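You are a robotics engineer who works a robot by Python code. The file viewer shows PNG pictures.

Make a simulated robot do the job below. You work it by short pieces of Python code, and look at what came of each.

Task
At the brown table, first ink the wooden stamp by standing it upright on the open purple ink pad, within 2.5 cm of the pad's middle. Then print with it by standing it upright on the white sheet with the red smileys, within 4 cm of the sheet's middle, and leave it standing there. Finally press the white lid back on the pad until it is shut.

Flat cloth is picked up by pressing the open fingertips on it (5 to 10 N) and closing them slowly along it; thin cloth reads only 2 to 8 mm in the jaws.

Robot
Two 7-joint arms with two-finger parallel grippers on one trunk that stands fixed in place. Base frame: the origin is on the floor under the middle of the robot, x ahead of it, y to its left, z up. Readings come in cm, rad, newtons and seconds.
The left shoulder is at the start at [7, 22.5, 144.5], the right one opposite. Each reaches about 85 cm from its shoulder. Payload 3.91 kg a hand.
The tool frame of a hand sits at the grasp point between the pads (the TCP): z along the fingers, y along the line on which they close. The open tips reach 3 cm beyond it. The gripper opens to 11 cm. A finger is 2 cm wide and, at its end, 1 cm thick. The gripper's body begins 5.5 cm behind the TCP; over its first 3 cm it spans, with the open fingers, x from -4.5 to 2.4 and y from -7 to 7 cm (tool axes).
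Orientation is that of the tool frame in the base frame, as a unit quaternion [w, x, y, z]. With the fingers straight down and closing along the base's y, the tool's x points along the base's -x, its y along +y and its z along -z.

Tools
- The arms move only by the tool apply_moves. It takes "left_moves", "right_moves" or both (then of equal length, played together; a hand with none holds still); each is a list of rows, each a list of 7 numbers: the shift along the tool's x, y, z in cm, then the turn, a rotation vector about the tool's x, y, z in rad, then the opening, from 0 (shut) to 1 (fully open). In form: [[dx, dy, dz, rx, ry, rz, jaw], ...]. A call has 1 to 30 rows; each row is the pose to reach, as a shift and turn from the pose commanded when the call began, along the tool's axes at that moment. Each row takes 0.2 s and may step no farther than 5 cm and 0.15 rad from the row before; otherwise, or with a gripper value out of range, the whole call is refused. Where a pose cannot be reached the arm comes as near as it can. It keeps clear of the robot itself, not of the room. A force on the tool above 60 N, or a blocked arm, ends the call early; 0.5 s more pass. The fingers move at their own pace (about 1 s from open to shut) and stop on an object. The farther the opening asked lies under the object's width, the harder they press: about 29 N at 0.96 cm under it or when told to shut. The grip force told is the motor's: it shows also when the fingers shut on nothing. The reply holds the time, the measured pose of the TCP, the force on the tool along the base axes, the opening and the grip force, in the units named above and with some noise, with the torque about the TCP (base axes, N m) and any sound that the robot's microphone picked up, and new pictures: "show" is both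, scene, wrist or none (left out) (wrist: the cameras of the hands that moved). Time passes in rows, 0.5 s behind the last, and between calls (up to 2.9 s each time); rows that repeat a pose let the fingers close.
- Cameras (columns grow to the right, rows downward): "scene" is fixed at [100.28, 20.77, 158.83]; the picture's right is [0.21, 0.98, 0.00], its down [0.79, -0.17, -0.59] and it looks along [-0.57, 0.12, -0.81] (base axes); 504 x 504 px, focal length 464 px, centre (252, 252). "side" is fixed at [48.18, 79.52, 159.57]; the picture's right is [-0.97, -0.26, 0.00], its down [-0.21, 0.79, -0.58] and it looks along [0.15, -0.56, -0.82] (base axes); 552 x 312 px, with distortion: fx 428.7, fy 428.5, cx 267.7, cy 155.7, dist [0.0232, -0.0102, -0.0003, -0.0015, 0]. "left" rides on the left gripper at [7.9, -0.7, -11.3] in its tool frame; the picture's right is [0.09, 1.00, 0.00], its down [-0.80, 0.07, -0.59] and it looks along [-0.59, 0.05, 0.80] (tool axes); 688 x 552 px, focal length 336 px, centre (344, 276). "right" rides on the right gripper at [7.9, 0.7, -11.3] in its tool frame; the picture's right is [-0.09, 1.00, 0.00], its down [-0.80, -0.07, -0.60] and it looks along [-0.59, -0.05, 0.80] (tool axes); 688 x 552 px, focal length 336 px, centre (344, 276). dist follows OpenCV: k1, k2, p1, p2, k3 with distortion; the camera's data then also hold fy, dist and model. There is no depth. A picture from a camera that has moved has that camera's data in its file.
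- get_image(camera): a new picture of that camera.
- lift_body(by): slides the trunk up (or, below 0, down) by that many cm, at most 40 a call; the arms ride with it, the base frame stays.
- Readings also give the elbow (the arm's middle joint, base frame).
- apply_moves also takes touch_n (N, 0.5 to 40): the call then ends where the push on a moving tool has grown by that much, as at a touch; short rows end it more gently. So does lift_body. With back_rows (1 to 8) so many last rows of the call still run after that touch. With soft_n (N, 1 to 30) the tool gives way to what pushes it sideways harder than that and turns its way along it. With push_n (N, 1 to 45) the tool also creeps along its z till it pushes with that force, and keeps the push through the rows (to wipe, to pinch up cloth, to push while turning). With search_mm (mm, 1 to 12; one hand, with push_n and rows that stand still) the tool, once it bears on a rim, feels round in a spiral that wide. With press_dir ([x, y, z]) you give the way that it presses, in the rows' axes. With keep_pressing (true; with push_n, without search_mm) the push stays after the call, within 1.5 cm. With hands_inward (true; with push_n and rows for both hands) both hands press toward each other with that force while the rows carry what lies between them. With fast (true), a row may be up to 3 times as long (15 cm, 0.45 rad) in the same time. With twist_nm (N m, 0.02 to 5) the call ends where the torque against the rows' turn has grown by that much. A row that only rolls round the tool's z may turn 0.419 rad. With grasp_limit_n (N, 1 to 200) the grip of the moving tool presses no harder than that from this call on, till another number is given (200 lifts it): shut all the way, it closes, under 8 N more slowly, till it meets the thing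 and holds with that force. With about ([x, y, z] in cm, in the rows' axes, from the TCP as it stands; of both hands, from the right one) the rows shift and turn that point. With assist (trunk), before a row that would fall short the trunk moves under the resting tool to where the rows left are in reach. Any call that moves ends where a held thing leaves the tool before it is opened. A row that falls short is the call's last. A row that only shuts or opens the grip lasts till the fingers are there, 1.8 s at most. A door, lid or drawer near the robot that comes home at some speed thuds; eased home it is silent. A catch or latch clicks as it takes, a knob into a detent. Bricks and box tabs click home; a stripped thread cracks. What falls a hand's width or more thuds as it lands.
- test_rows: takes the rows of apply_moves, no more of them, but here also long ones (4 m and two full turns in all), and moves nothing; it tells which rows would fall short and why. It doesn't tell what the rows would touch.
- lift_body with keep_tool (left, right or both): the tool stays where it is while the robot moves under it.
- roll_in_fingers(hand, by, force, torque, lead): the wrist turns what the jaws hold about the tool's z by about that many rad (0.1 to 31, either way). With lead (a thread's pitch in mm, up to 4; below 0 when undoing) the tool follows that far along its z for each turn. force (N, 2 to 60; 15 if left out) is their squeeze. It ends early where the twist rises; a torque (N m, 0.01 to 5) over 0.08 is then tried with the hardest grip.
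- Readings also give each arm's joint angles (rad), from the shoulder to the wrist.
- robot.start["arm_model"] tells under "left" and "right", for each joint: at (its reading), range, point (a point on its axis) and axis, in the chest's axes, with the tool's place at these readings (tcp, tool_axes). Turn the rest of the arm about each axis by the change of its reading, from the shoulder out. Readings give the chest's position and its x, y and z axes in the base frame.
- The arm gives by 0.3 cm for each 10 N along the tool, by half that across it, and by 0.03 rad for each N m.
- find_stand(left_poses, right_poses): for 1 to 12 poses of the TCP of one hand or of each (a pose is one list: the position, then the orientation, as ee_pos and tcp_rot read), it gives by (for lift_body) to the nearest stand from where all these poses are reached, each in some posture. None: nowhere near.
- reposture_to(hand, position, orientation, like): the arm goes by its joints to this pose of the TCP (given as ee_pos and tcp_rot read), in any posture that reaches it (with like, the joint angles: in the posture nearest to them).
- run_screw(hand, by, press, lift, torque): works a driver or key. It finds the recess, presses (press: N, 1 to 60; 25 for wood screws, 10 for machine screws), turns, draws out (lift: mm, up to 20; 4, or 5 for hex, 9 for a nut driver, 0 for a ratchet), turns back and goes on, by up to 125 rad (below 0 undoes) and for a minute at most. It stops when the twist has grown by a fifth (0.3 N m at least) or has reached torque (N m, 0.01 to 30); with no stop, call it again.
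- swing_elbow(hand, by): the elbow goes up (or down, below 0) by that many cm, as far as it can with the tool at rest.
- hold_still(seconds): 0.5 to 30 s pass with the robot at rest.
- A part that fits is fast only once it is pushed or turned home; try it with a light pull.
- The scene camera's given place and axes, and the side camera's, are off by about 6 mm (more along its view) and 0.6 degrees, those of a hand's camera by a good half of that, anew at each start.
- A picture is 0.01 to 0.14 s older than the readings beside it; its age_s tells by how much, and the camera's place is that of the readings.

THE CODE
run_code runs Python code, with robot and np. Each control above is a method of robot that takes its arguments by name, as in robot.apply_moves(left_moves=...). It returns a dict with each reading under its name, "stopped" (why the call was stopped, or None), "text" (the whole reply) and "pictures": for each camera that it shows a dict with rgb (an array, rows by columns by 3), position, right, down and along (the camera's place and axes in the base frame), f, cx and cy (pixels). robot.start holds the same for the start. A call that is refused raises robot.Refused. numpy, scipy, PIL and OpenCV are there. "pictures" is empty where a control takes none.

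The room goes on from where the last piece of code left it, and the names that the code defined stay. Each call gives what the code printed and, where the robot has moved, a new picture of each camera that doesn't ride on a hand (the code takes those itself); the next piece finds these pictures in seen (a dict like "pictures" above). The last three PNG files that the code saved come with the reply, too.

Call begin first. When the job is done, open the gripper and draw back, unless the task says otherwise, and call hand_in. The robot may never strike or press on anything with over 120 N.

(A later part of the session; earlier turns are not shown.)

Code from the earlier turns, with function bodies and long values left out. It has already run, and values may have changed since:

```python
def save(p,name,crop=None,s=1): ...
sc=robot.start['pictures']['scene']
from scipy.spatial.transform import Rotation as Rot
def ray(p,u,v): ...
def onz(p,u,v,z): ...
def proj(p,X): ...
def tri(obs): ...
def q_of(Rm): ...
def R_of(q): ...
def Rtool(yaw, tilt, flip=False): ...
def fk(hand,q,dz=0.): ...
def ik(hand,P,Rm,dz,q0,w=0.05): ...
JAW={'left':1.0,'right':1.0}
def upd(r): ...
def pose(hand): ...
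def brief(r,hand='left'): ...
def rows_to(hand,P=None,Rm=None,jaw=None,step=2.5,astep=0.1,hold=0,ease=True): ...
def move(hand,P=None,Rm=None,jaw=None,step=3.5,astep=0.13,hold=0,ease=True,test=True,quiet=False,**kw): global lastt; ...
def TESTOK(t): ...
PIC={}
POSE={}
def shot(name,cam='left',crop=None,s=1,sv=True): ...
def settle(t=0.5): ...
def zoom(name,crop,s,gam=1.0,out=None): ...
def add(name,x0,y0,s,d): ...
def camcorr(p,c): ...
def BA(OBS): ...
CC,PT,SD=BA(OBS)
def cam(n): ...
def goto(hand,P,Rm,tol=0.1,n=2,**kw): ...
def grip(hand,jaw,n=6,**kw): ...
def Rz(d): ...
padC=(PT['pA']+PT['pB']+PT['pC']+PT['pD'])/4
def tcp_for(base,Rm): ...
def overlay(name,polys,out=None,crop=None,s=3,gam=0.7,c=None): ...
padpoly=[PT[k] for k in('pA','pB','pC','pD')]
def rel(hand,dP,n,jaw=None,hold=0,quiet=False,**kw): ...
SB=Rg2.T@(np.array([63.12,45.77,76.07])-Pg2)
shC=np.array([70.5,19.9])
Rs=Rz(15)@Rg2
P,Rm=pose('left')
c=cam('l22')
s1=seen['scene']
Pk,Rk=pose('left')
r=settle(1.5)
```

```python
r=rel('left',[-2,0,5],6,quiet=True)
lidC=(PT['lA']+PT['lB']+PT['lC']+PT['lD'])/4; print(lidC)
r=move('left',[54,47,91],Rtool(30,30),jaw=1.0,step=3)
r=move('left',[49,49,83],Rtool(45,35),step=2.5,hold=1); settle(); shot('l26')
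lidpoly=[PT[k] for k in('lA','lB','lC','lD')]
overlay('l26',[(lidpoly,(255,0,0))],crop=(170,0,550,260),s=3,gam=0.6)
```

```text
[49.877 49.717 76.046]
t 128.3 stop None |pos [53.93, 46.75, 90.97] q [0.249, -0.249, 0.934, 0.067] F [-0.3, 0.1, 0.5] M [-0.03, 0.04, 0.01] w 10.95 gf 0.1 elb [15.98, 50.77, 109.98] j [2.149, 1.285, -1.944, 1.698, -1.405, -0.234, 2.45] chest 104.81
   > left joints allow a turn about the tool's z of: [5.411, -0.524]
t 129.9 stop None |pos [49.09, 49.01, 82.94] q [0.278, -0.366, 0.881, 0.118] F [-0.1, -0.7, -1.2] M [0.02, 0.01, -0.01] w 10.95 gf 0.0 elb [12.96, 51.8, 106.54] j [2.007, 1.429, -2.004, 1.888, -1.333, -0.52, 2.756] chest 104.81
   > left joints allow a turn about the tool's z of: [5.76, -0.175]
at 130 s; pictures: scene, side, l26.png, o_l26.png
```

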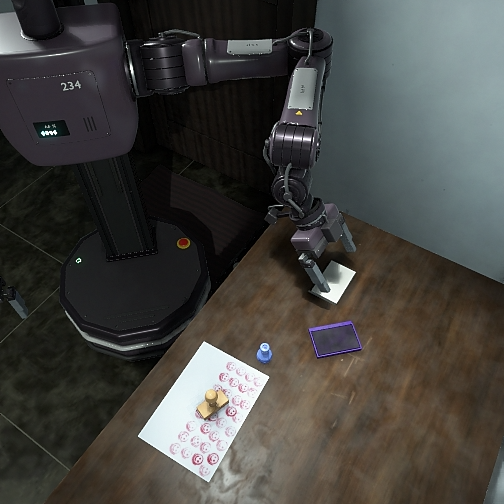

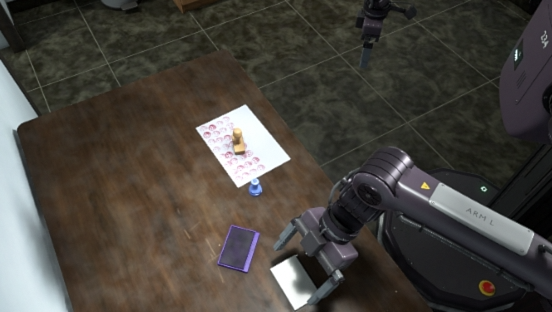

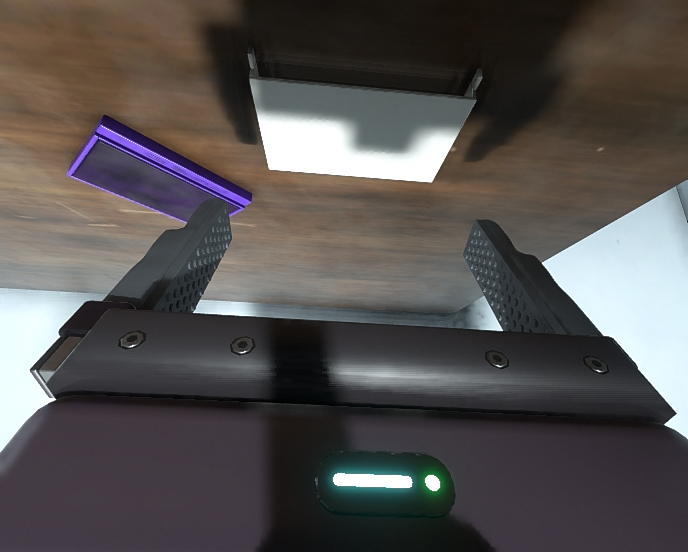

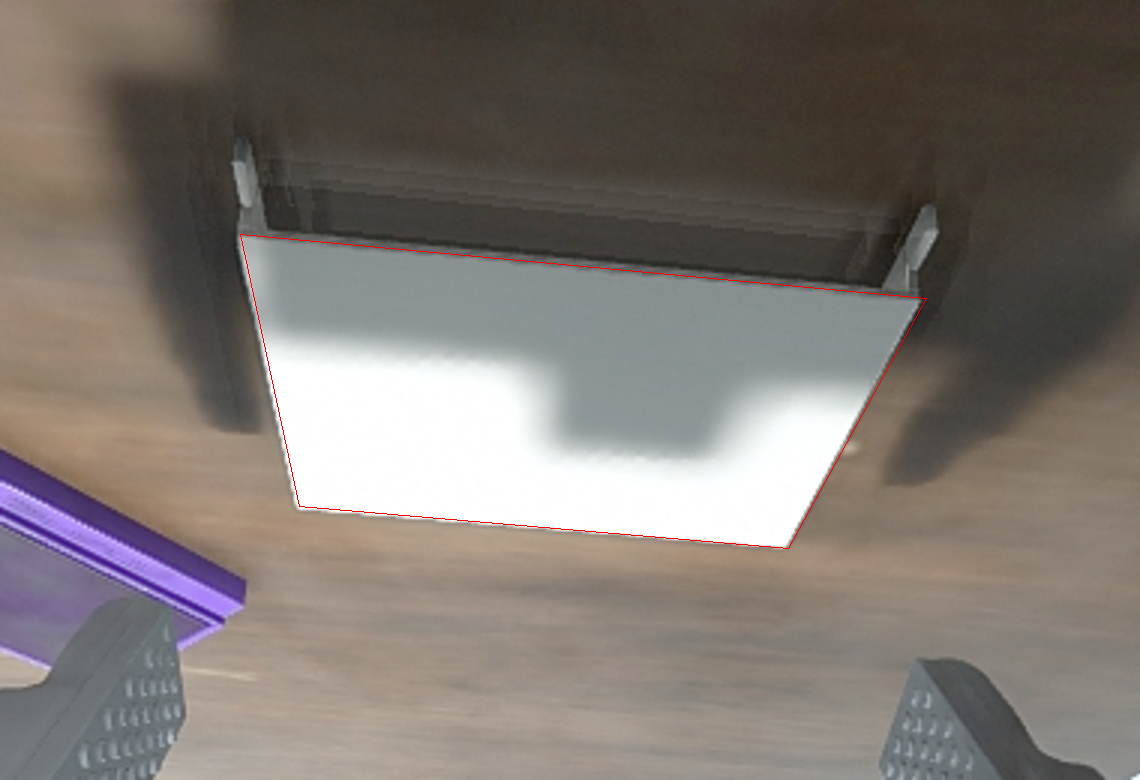

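```python
TL=12
Rl=Rtool(45.05,TL)
h=np.array([np.cos(np.radians(45.05)),np.sin(np.radians(45.05)),0])
Pl=np.array([lidC[0],lidC[1],78.32])-3*np.sin(np.radians(TL))*h
q,e=ik('left',np.array([62.7,45.7,78.5]),Rtool(-1,TL),-40,np.array([1.8,.8,-2.1,1.0,-1.0,0.1,2.0])); print(q,e)
r=goto('left',Pl+[0,0,2.0],Rl,step=1.5); shot('l27')
P,Rm=pose('left')
tips=[([P+Rm@np.array([x,y,3.0]) for x,y in((1,s*5.48),(-1,s*5.48),(-1,s*6.48),(1,s*6.48))],(0,255,0)) for s in(1,-1)]
overlay('l27',[(lidpoly,(255,0,0))]+tips,crop=(170,80,550,320),s=3,gam=0.7)
print('lid in tool',[Rm.T@(x-P) for x in lidpoly])
```

```text
[ 1.82   0.797 -2.155  0.937 -1.124  0.348  1.763] 0.00011811699382992645
t 133.6 stop None |pos [49.39, 49.26, 80.24] q [0.094, -0.38, 0.919, 0.041] F [0.5, 0.3, -0.8] M [-0.01, 0.02, 0.01] w 10.95 gf 0.0 elb [17.08, 50.48, 108.33] j [1.937, 1.269, -1.997, 1.536, -1.396, -0.072, 2.606] chest 105.13
lid in tool [array([ 3.091, -4.768,  3.619]), array([3.119, 4.7  , 3.678]), array([-2.668,  4.681,  4.793]), array([-2.733, -4.76 ,  4.877])]
at 134 s; pictures: scene, side, l27.png, o_l27.png
```

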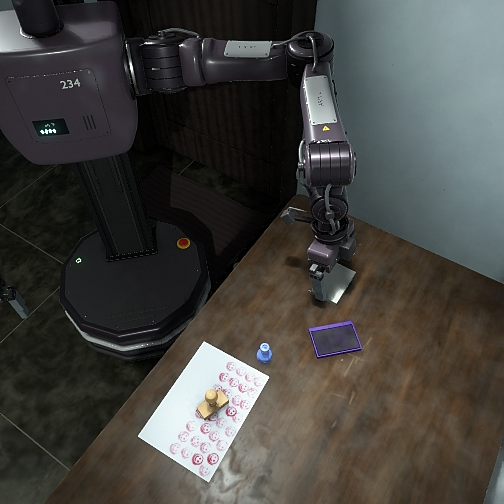

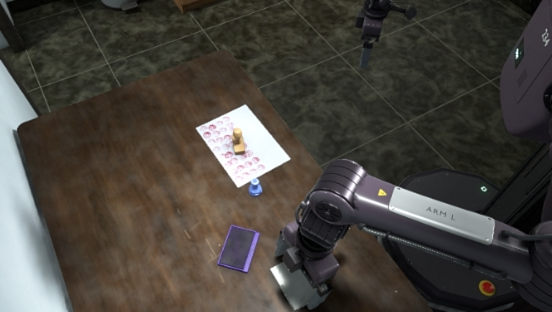

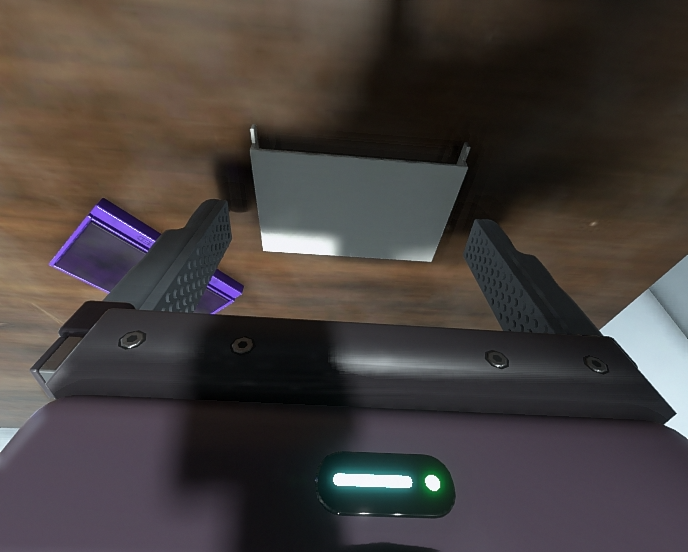

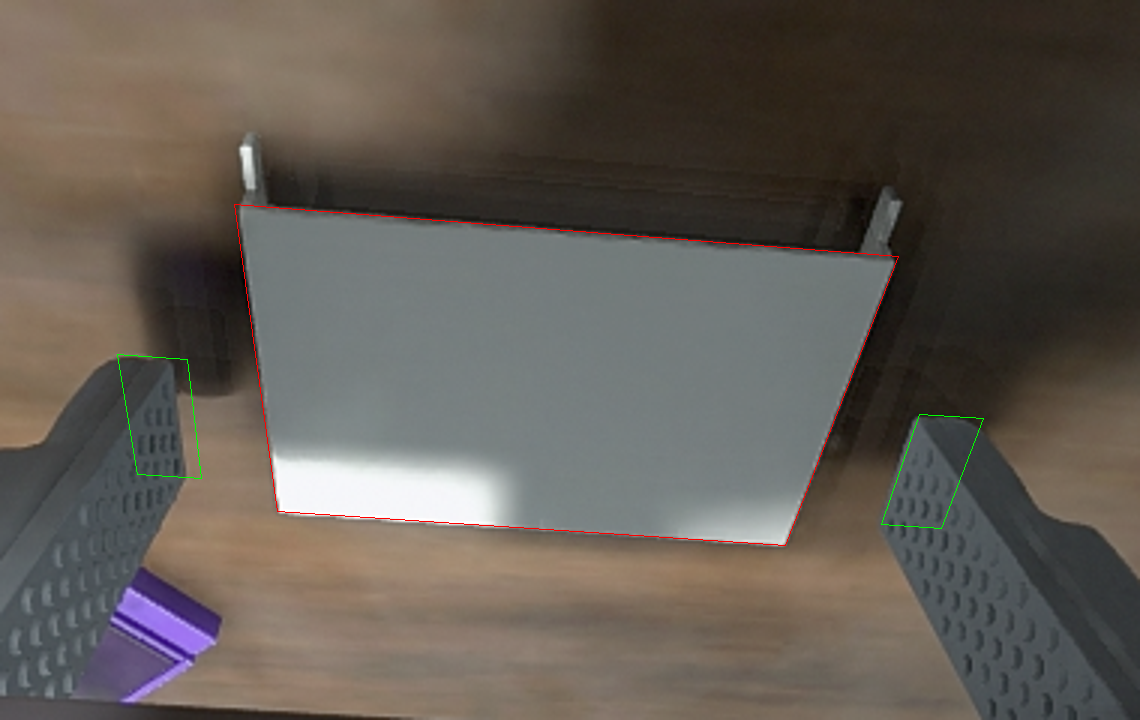

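```python
P,Rm=pose('left')
d=Pl-P+0.08*Rl[:,1]; print(d)
r=rel('left',d,12,touch_n=3,hold=2)
r=settle(); brief(r); shot('l28',sv=False)
if not r['stopped']:
    r=grip('left',0.78,n=10,grasp_limit_n=15)
    r=settle(1); brief(r)
    Pg3,Rg3=pose('left'); shot('l29')
```

```text
[-0.01   0.073 -1.92 ]
t 136.5 stop None |pos [49.41, 49.1, 78.35] q [0.094, -0.38, 0.919, 0.041] F [-0.2, 0.2, 0.4] M [0.0, 0.01, 0.0] w 10.95 gf 0.1 elb [17.1, 50.28, 107.88] j [1.894, 1.271, -2.004, 1.536, -1.346, -0.082, 2.608] chest 105.13
   > left joints allow a turn about the tool's z of: [5.585, -0.349]
t 137.0 stop None |pos [49.41, 49.1, 78.35] q [0.094, -0.38, 0.919, 0.041] F [0.3, 0.9, 0.3] M [0.02, 0.0, 0.02] w 10.95 gf 0.1 elb [17.1, 50.28, 107.88] j [1.894, 1.271, -2.004, 1.536, -1.346, -0.082, 2.608] chest 105.13
t 140.4 stop None |pos [49.24, 49.19, 78.52] q [0.096, -0.385, 0.917, 0.04] F [-0.5, 1.0, 0.8] M [-0.1, 0.0, 0.01] w 9.39 gf 13.8 elb [17.1, 50.28, 107.88] j [1.89, 1.272, -1.998, 1.538, -1.346, -0.086, 2.616] chest 105.13
   > left joints allow a turn about the tool's z of: [5.585, -0.349]
t 141.4 stop None |pos [49.25, 49.19, 78.52] q [0.096, -0.385, 0.917, 0.04] F [-0.3, 0.4, 1.2] M [-0.07, 0.01, -0.01] w 9.39 gf 14.7 elb [17.1, 50.28, 107.88] j [1.89, 1.272, -1.998, 1.538, -1.346, -0.086, 2.616] chest 105.13
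at 141 s; pictures: scene, side, l29.png
```

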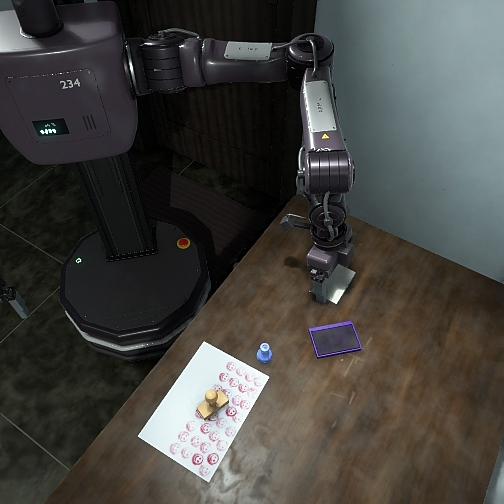

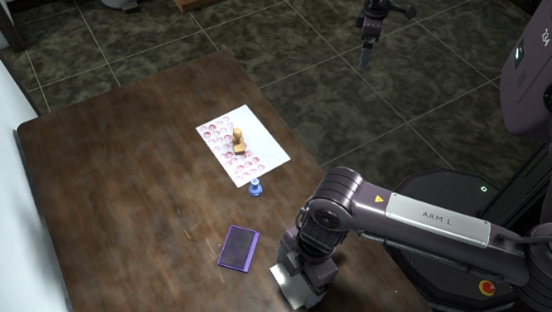

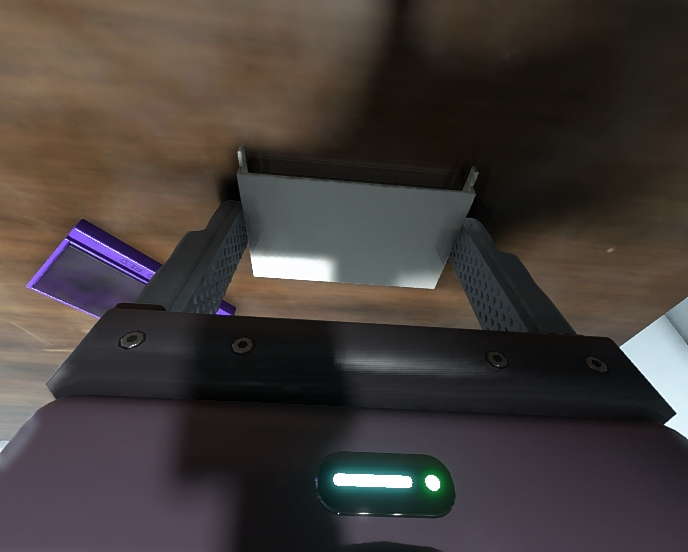

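```python
r=rel('left',[0,0,3.5],10,hold=2); settle(); shot('l30',sv=False)
zoom('l29',(220,130,500,305),5,0.6); zoom('l30',(220,130,500,305),5,0.6)
```

```text
t 143.9 stop None |pos [49.35, 49.33, 81.66] q [0.095, -0.384, 0.917, 0.04] F [0.5, 0.4, -0.2] M [-0.01, -0.02, 0.01] w 9.39 gf 13.8 elb [16.85, 50.56, 108.11] j [1.944, 1.276, -1.951, 1.538, -1.443, -0.075, 2.608] chest 105.13
   > left joints allow a turn about the tool's z of: [5.585, -0.349]
at 144 s; pictures: scene, side, z_l29.png, z_l30.png
```

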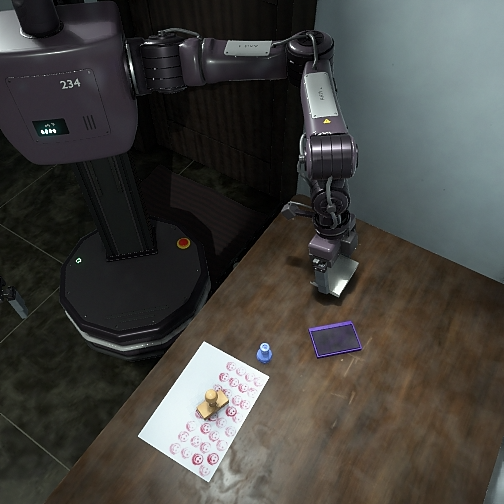

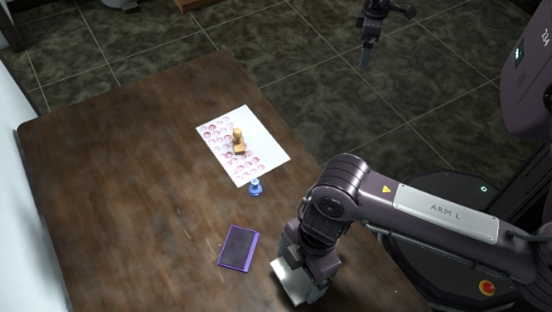

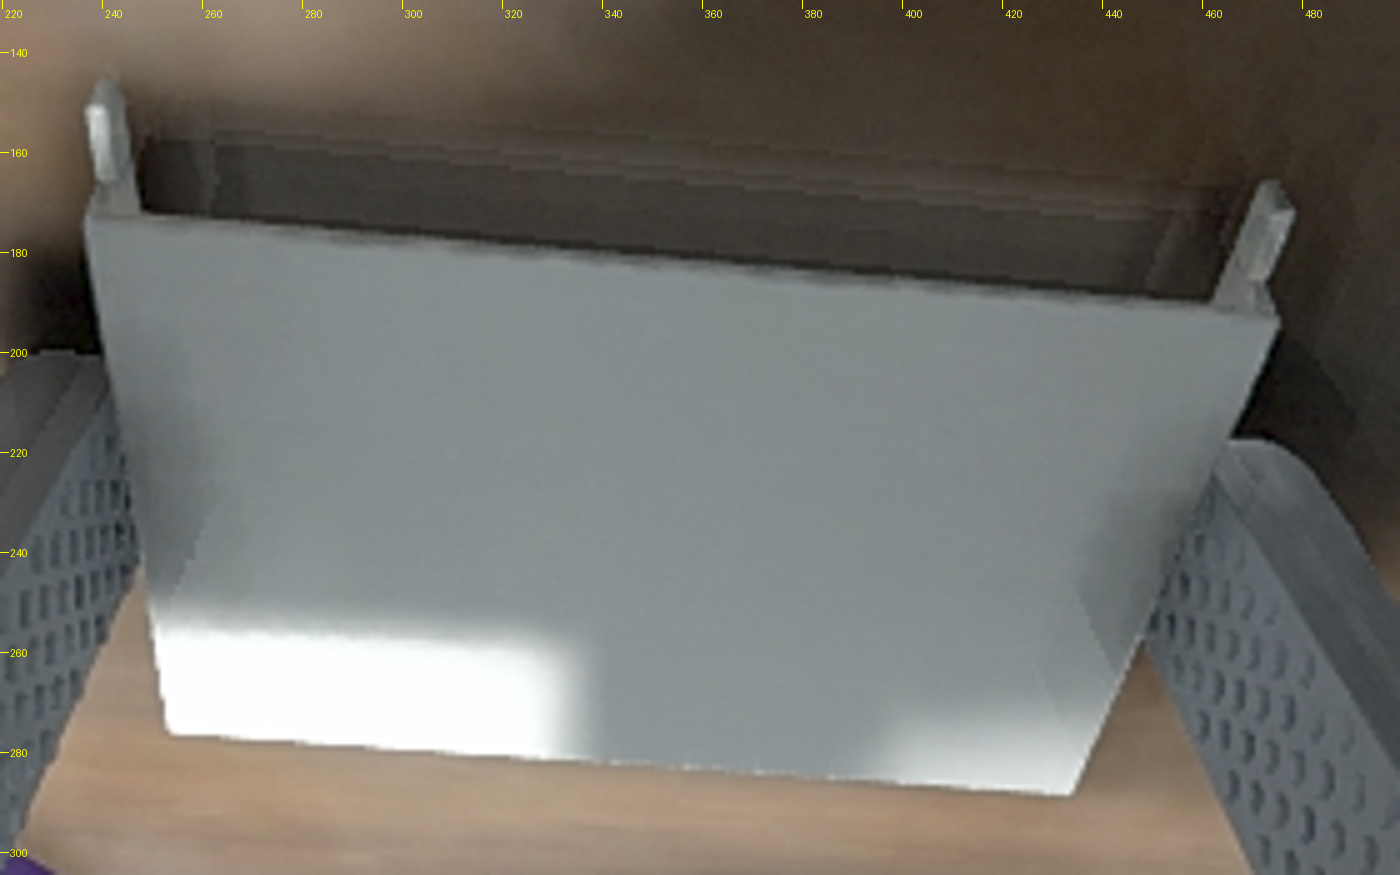

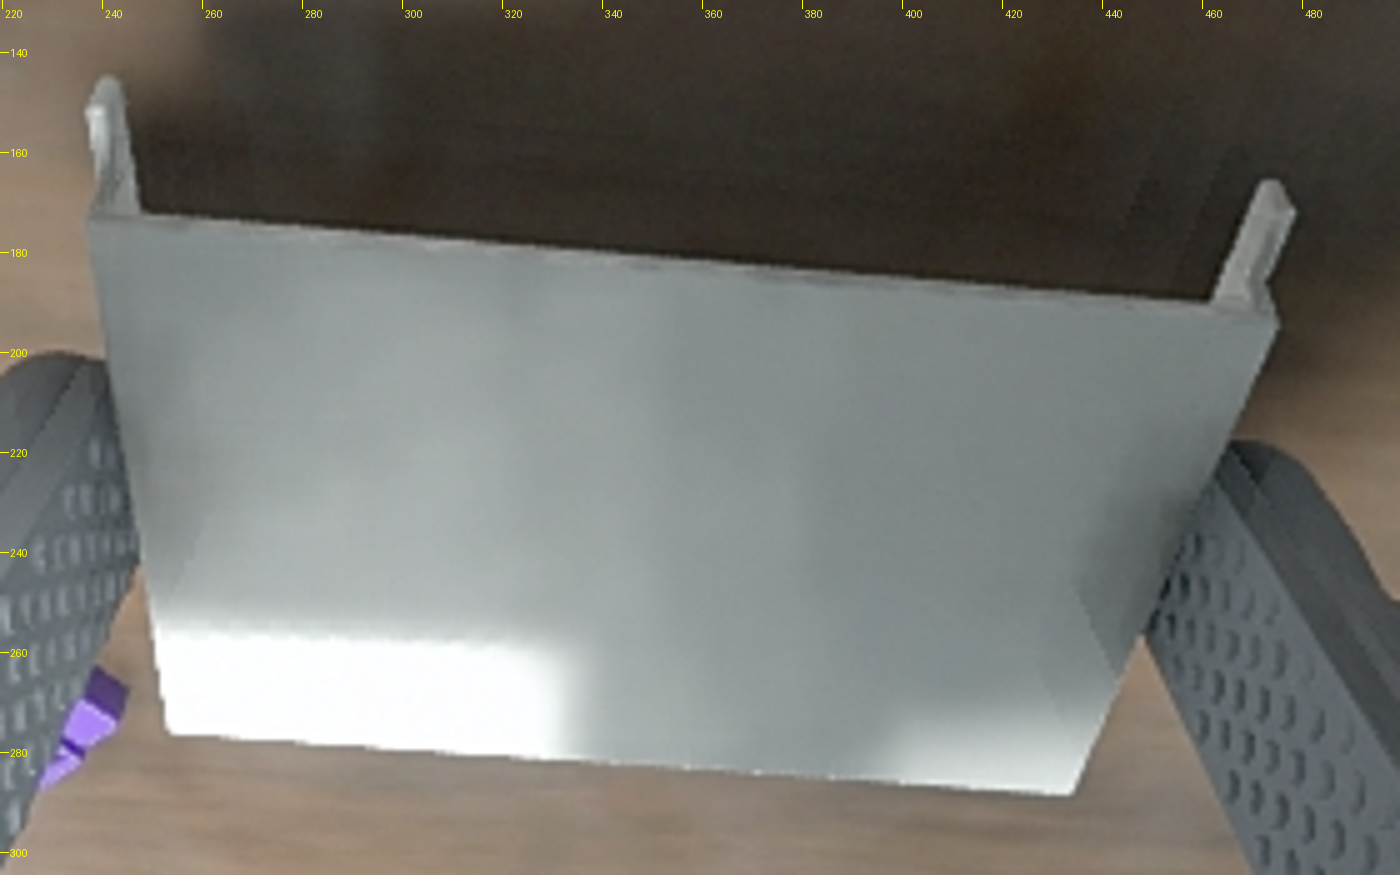

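```python
c=cam('l29')
LW=np.array([onz(c,220+X/5,130+Y/5,76.04) for X,Y in((85,228),(1281,324),(1073,797),(166,735))]); print(LW)
def rectfit(Q):
    cc=Q.mean(0); v=(Q[1]-Q[0]+Q[2]-Q[3])/2; u=(Q[3]-Q[0]+Q[2]-Q[1])/2
    a1=np.degrees(np.arctan2(v[1],v[0]))-90; a2=np.degrees(np.arctan2(u[1],u[0]))
    return cc,np.linalg.norm(u),np.linalg.norm(v),a1,a2
print(rectfit(LW)); print(rectfit(np.array(padpoly)))
print('ear tops',[onz(c,220+X/5,130+Y/5,75.65) for X,Y in((86,108),(104,108),(1278,210),(1297,212))])
Pg3,Rg3=POSE['l29']
lc,lu,lv,a1,a2=rectfit(LW); lyaw=0.75*a1+0.25*a2
LT=Rg3.T@(lc-Pg3); LR=Rg3.T@Rz(lyaw)     # lid top centre and axes in tool frame
pyaw=-0.8
def tool_for_lid(C,Rlid):
    Rm=Rlid@LR.T; return np.array(C)-Rm@LT,Rm
def lid_now():
    P,Rm=pose('left'); Rl_=Rm@LR
    return P+Rm@LT,Rot.from_matrix(Rl_).as_euler('xyz',degrees=True)
tgt=np.array([padC[0]+0.10,padC[1],76.25])
P,Rm=tool_for_lid(tgt+[0,0,4],Rz(pyaw))
r=move('left',P,Rm,step=2,astep=0.08)
P,Rm=tool_for_lid(tgt+[0,0,2.2],Rz(pyaw))
r=goto('left',P,Rm,step=1); shot('l31'); print(lid_now())
overlay('l31',[(padpoly,(0,255,0))],crop=(220,90,500,305),s=5,gam=0.6)
```

```text
[[51.25  44.472 76.04 ]
 [44.498 51.141 76.04 ]
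 [48.695 55.433 76.04 ]
 [55.481 48.653 76.04 ]]
(array([49.981, 49.925, 76.04 ]), np.float64(5.975706135741036), np.float64(9.54122240086814), np.float64(45.19144400853284), np.float64(45.15324494608353))
(array([63.194, 45.693, 76.041]), np.float64(5.642254252604185), np.float64(8.979562777986285), np.float64(-0.7343690892856358), np.float64(-0.9597530845565796))
ear tops [array([50.669, 43.94 , 75.65 ]), array([50.563, 44.027, 75.65 ]), array([44.114, 50.437, 75.65 ]), array([44.006, 50.548, 75.65 ])]
t 148.2 stop None |pos [62.33, 45.69, 83.09] q [0.105, 0.006, 0.994, -0.004] F [-0.3, 0.1, -0.1] M [0.01, 0.03, 0.01] w 9.39 gf 14.0 elb [27.84, 43.91, 110.49] j [1.859, 0.846, -2.012, 0.963, -1.276, 0.267, 1.705] chest 105.12
   > left joints allow a turn about the tool's z of: [4.887, -1.396]
t 150.7 stop None |pos [62.25, 45.71, 80.95] q [0.103, 0.003, 0.995, -0.001] F [-0.2, -0.4, -0.4] M [0.01, 0.01, 0.02] w 9.39 gf 14.1 elb [27.96, 43.76, 110.03] j [1.829, 0.846, -2.042, 0.976, -1.22, 0.269, 1.733] chest 105.24
(array([63.281, 45.695, 78.468]), array([-0.047,  0.119, -0.718]))
at 151 s; pictures: scene, side, l31.png, o_l31.png
```

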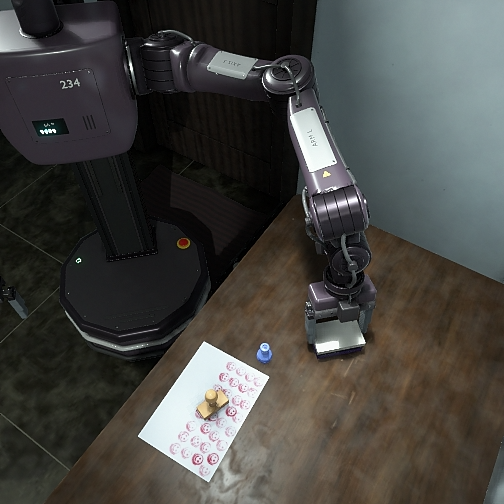

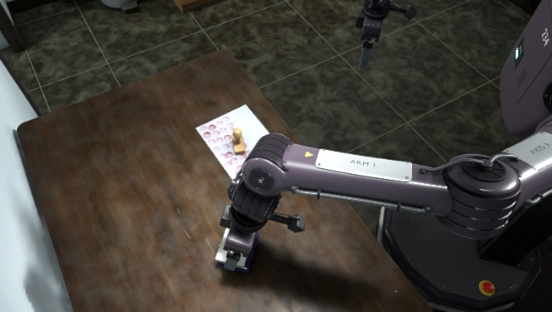

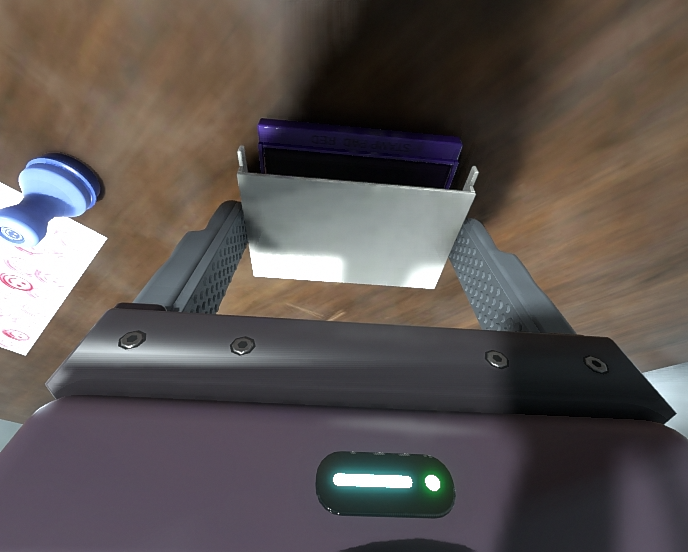

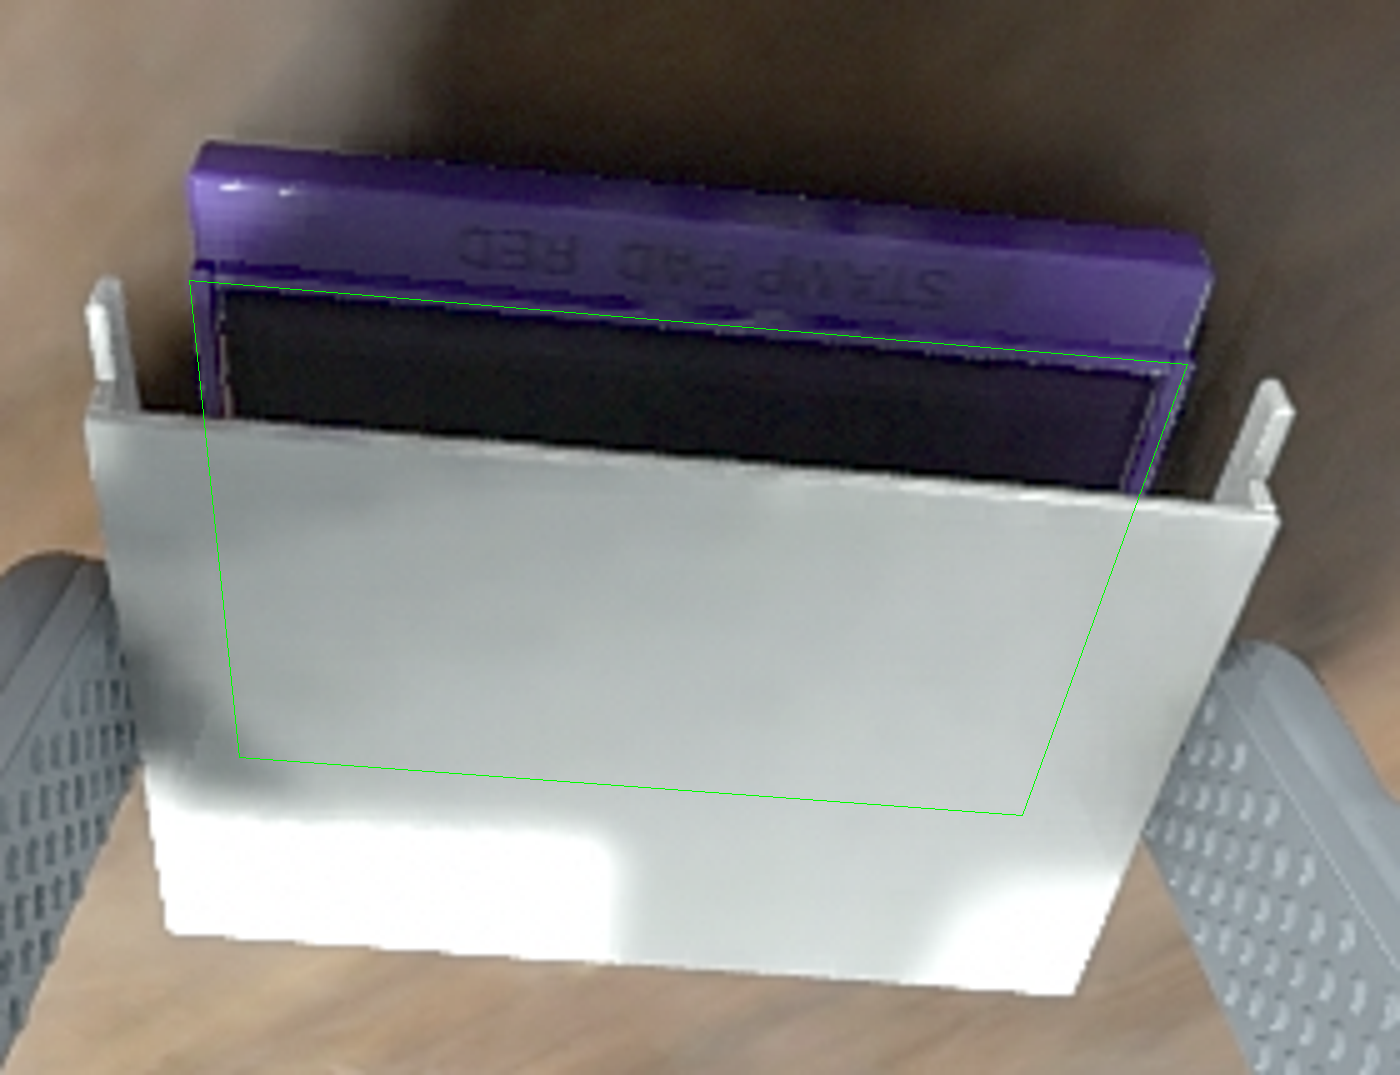

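```python
c=cam('l29')
zl=76.17
LW=np.array([onz(c,220+X/5,130+Y/5,zl) for X,Y in((85,228),(1281,324),(1073,797),(166,735))]); print(rectfit(LW))
lc,lu,lv,a1,a2=rectfit(LW); lyaw=0.75*a1+0.25*a2
LT=Rg3.T@(lc-Pg3); LR=Rg3.T@Rz(lyaw)
print(lid_now())
c=cam('l31'); print('pad rear corners',onz(c,220+190/5,90+277/5,76.04),onz(c,220+1196/5,90+362/5,76.04),PT['pA'],PT['pB'])
print('strip',onz(c,220+188/5,90+180/5,75.78),onz(c,220+1214/5,90+272/5,75.78),PT['pE'],PT['pF'])
tgt=np.array([padC[0]+0.25,padC[1]+0.02,76.25])
P,Rm=tool_for_lid(tgt+[0,0,1.1],Rz(pyaw))
r=goto('left',P,Rm,step=0.5,tol=0.06,n=3,touch_n=3); shot('l32',sv=False); print(lid_now())
overlay('l32',[(padpoly,(0,255,0))],crop=(220,110,500,305),s=5,gam=0.6)
```

```text
(array([49.906, 49.832, 76.17 ]), np.float64(5.908250503612582), np.float64(9.433518110578607), np.float64(45.19144400853284), np.float64(45.153244946083525))
(array([63.163, 45.684, 78.598]), array([-0.047,  0.119, -0.718]))
pad rear corners [60.301 41.242 76.04 ] [60.351 50.261 76.04 ] [60.311 41.244 76.077] [60.435 50.236 75.937]
strip [59.561 41.261 75.78 ] [59.633 50.238 75.78 ] [59.611 41.263 75.814] [59.721 50.21  75.755]
t 155.8 stop None |pos [62.61, 45.62, 79.67] q [0.104, 0.007, 0.995, -0.001] F [0.6, -0.1, -0.8] M [-0.04, -0.01, -0.01] w 9.39 gf 13.9 elb [28.21, 43.56, 109.19] j [1.798, 0.838, -2.037, 0.958, -1.196, 0.267, 1.724] chest 105.24
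   > left joints allow a turn about the tool's z of: [4.887, -1.396]
(array([63.528, 45.589, 77.32 ]), array([ 0.001,  0.005, -1.174]))
at 156 s; pictures: scene, side, o_l32.png
```

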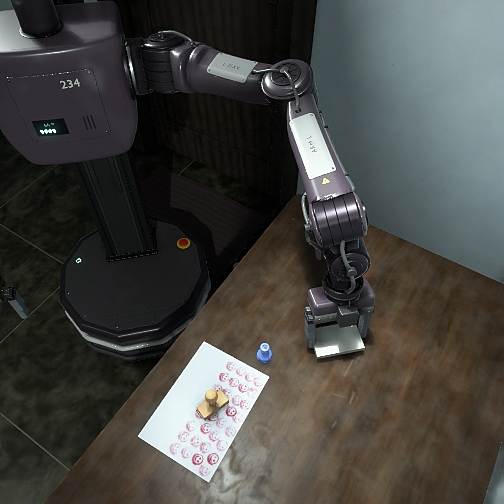

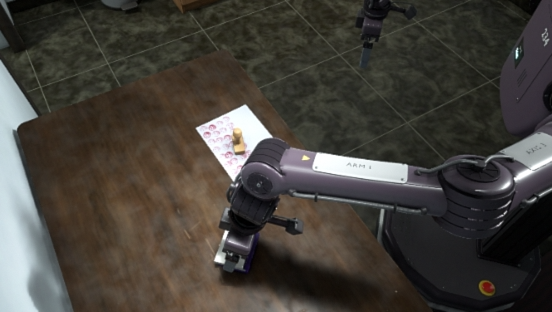

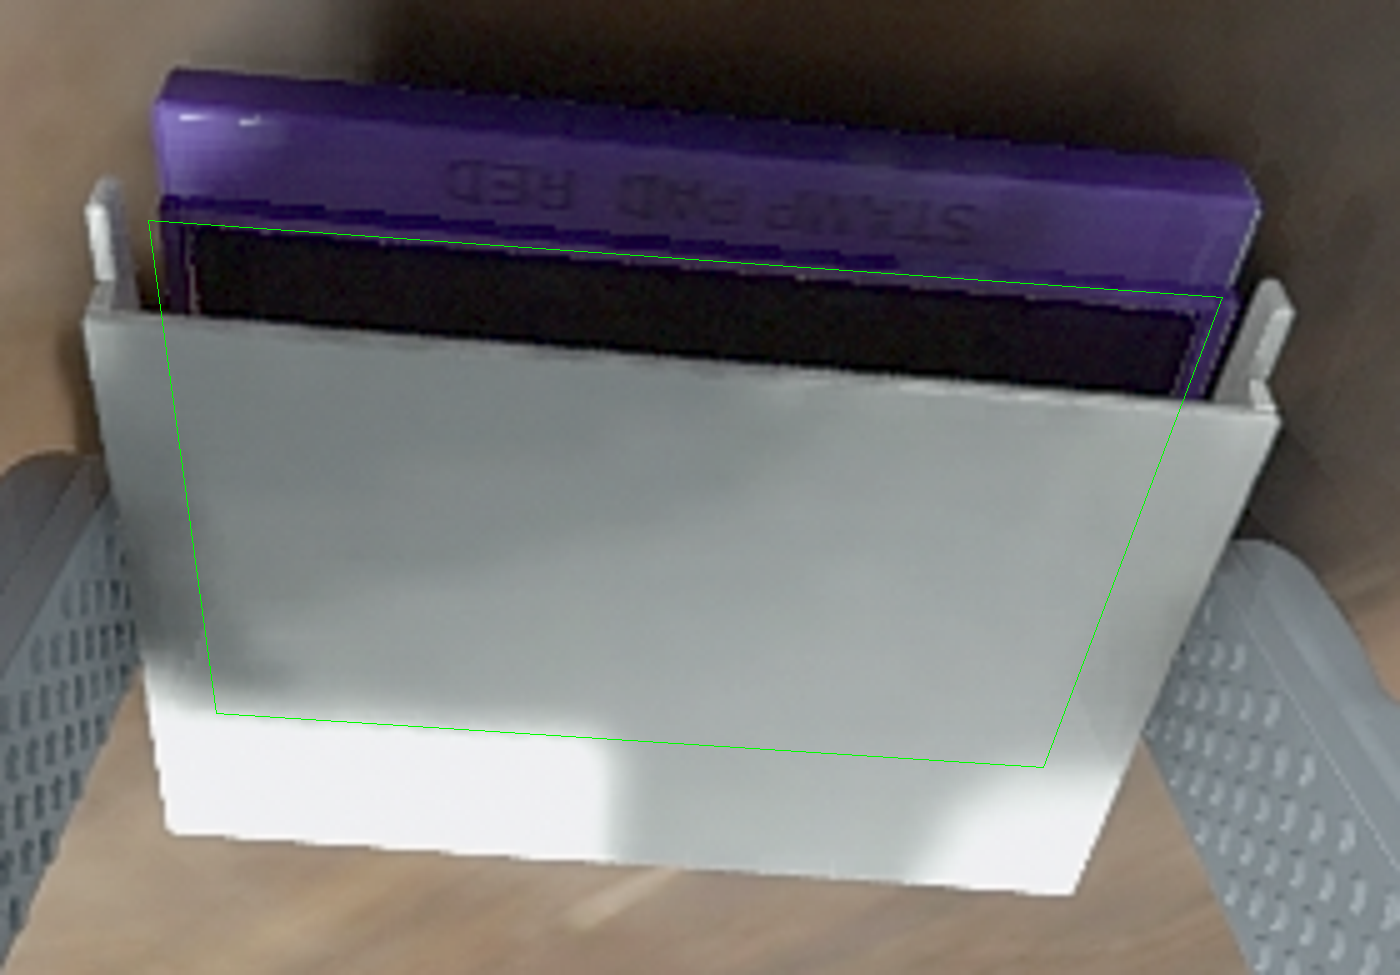

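```python
def nudge(dP,drot=(0,0,0),n=3,hold=2,jaw=None,**kw):
    # shift/turn about the lid's centre, base axes, degrees
    p0,R0=pose('left'); d=R0.T@np.array(dP,float); rv=R0.T@np.radians(drot); jaw=JAW['left'] if jaw is None else jaw
    rows=[[float(x) for x in np.r_[d*(i+1)/n,rv*(i+1)/n,jaw]] for i in range(n)]
    r=upd(robot.apply_moves(left_moves=rows+[rows[-1]]*hold,about=[float(x) for x in LT],**kw)); brief(r); print('lid',lid_now()); return r
r=nudge([0,0.13,0],(0,0,0.35)); settle(); print(lid_now()); shot('l33',sv=False)
overlay('l33',[],crop=(220,110,500,220),s=5,gam=0.6)
```

```text
t 156.9 stop None |pos [62.61, 45.88, 79.71] q [0.107, 0.002, 0.994, -0.003] F [0.4, -0.2, 0.4] M [-0.02, -0.01, -0.03] w 9.39 gf 14.0 elb [27.74, 43.89, 109.29] j [1.798, 0.85, -2.032, 0.967, -1.189, 0.26, 1.733] chest 105.24
   > left joints allow a turn about the tool's z of: [4.887, -1.396]
lid (array([63.542, 45.846, 77.366]), array([-0.283, -0.351, -0.627]))
(array([63.552, 45.836, 77.376]), array([-0.283, -0.351, -0.627]))
at 157 s; pictures: scene, side, o_l33.png
```

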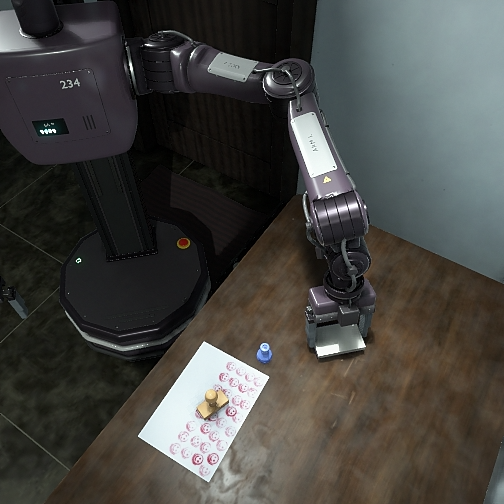

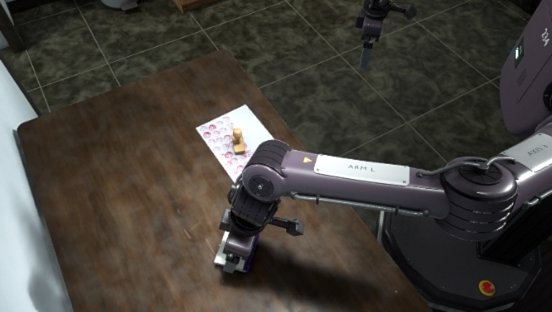

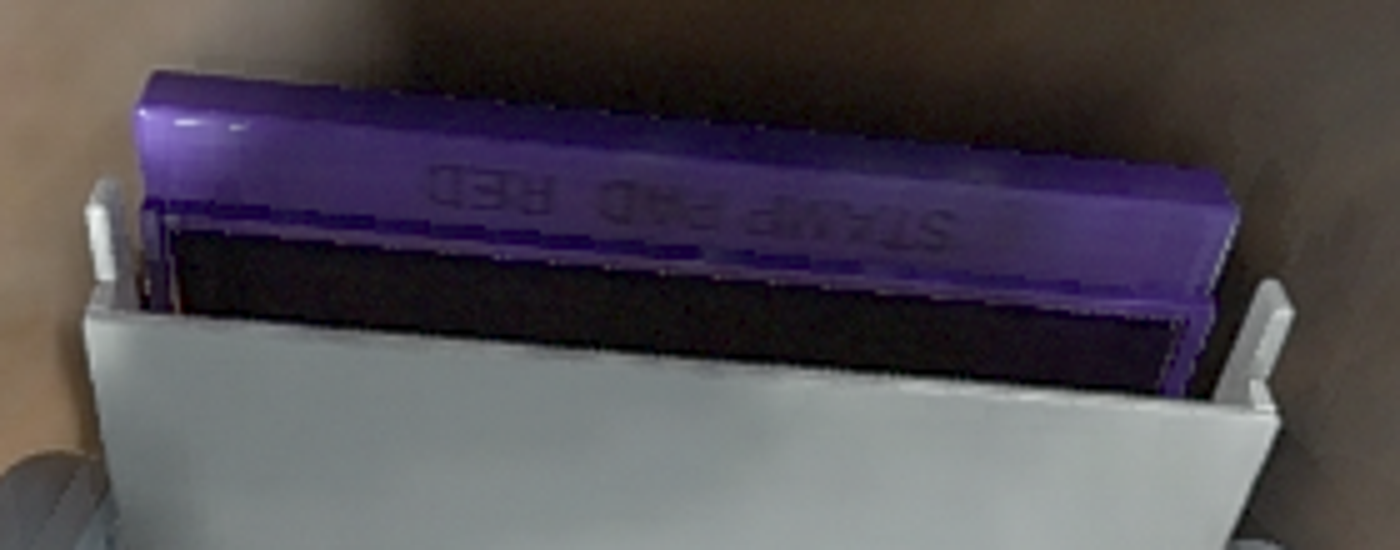

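```python
r=nudge([0,-0.04,-0.75],(0.15,0.2,0),n=12,hold=1,touch_n=2.5); r=settle(); brief(r); print(lid_now()); shot('l34',sv=False)
overlay('l34',[],crop=(220,110,500,305),s=5,gam=0.6)
```

```text
t 159.2 stop stopped in row 6 (left hand): the force on the tool changed by as much as was asked; the commanded pose now lies on the row's line, as far along as the tool got |pos [62.65, 45.92, 79.3] q [0.107, 0.003, 0.994, -0.003] F [0.2, 0.2, -0.5] M [-0.02, 0.05, 0.01] w 9.39 gf 14.3 elb [27.87, 43.9, 109.16] j [1.791, 0.848, -2.03, 0.963, -1.183, 0.258, 1.733] chest 105.24
   > left joints allow a turn about the tool's z of: [4.887, -1.396]
   > stopped in row 6 (left hand): the force on the tool changed by as much as was asked; the commanded pose now lies on the row's line, as far along as the tool got
lid (array([63.582, 45.884, 76.956]), array([-0.271, -0.351, -0.742]))
t 159.7 stop None |pos [62.65, 45.93, 79.32] q [0.107, 0.002, 0.994, -0.003] F [0.6, -0.1, -0.2] M [0.01, 0.04, 0.01] w 9.39 gf 13.9 elb [27.87, 43.9, 109.16] j [1.791, 0.848, -2.03, 0.963, -1.183, 0.258, 1.733] chest 105.24
(array([63.582, 45.896, 76.976]), array([-0.283, -0.351, -0.627]))
at 160 s; pictures: scene, side, o_l34.png
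```

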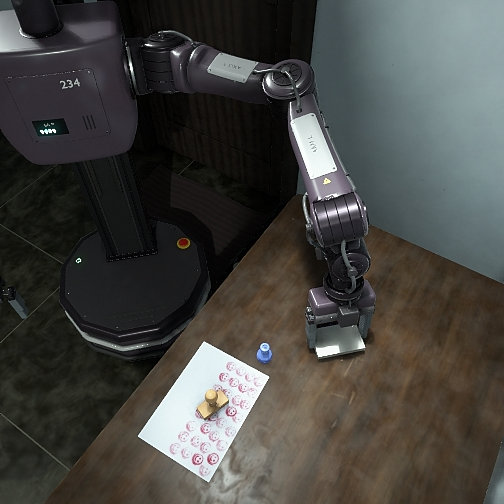

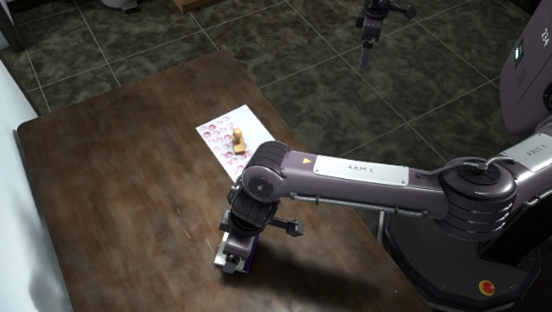

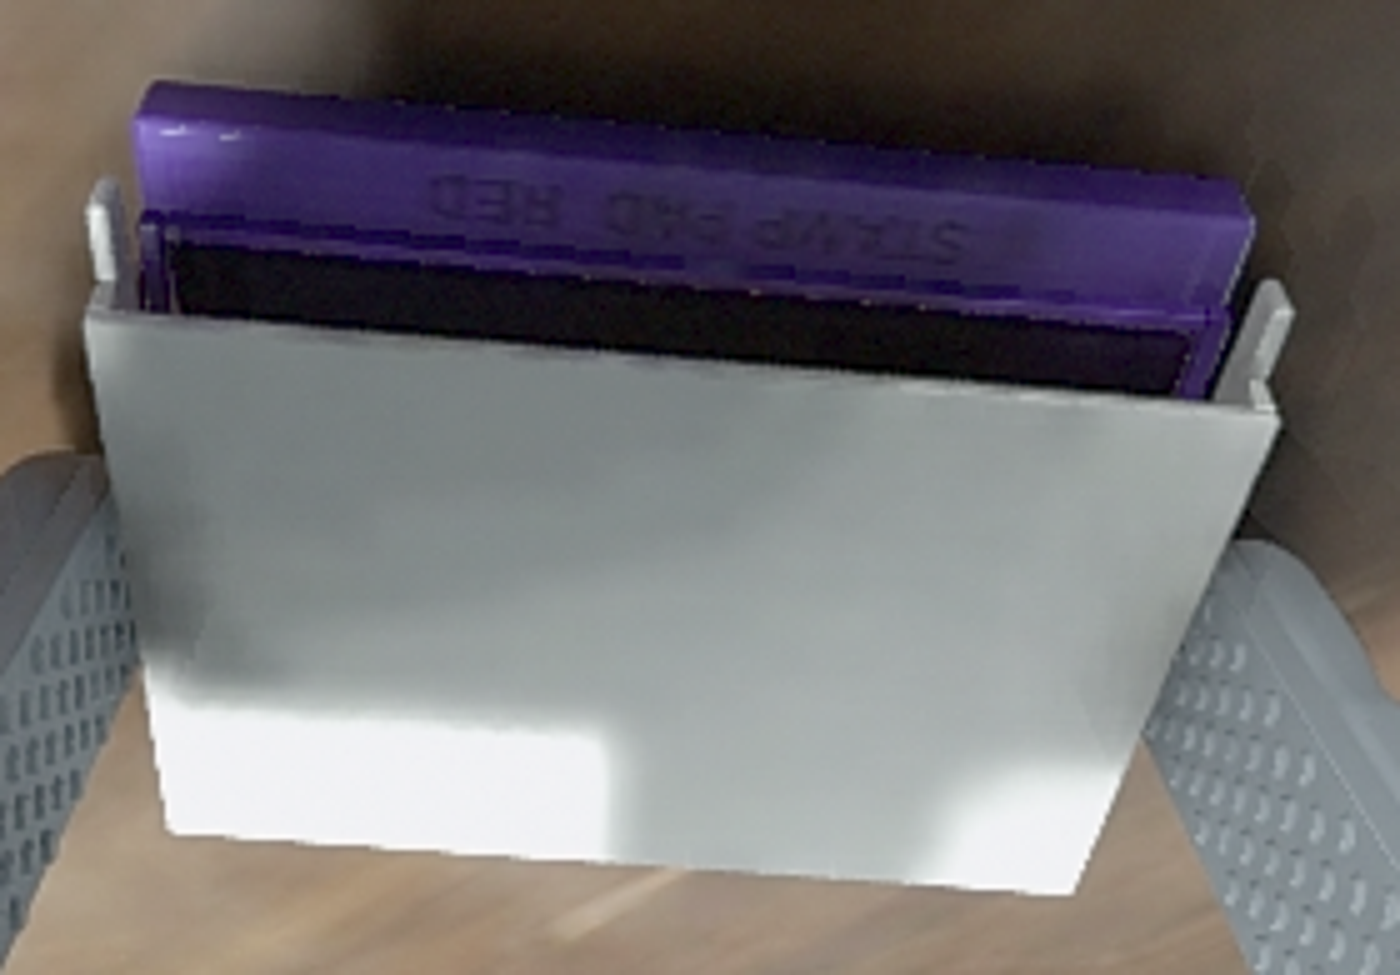

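```python
r=nudge([0,-0.04,-0.45],(0.1,0.15,0),n=9,hold=1,touch_n=3); r=settle(); brief(r); print(lid_now()); shot('l35',sv=False)
overlay('l35',[],crop=(220,110,500,305),s=5,gam=0.6)
```

```text
t 161.9 stop None |pos [62.65, 45.92, 78.94] q [0.103, 0.002, 0.995, -0.001] F [0.0, -0.4, -0.6] M [0.01, 0.03, -0.03] w 9.39 gf 13.5 elb [28.17, 43.54, 109.01] j [1.78, 0.836, -2.032, 0.948, -1.185, 0.265, 1.73] chest 105.24
   > left joints allow a turn about the tool's z of: [4.887, -1.396]
lid (array([63.563, 45.895, 76.588]), array([-0.059,  0.119, -0.605]))
t 162.4 stop None |pos [62.64, 45.92, 78.95] q [0.103, 0.002, 0.995, -0.001] F [0.7, -1.2, 0.6] M [0.0, -0.01, 0.01] w 9.39 gf 13.8 elb [28.17, 43.54, 109.01] j [1.78, 0.836, -2.032, 0.948, -1.185, 0.265, 1.73] chest 105.24
(array([63.553, 45.895, 76.598]), array([-0.059,  0.119, -0.605]))
at 162 s; pictures: scene, side, o_l35.png
```

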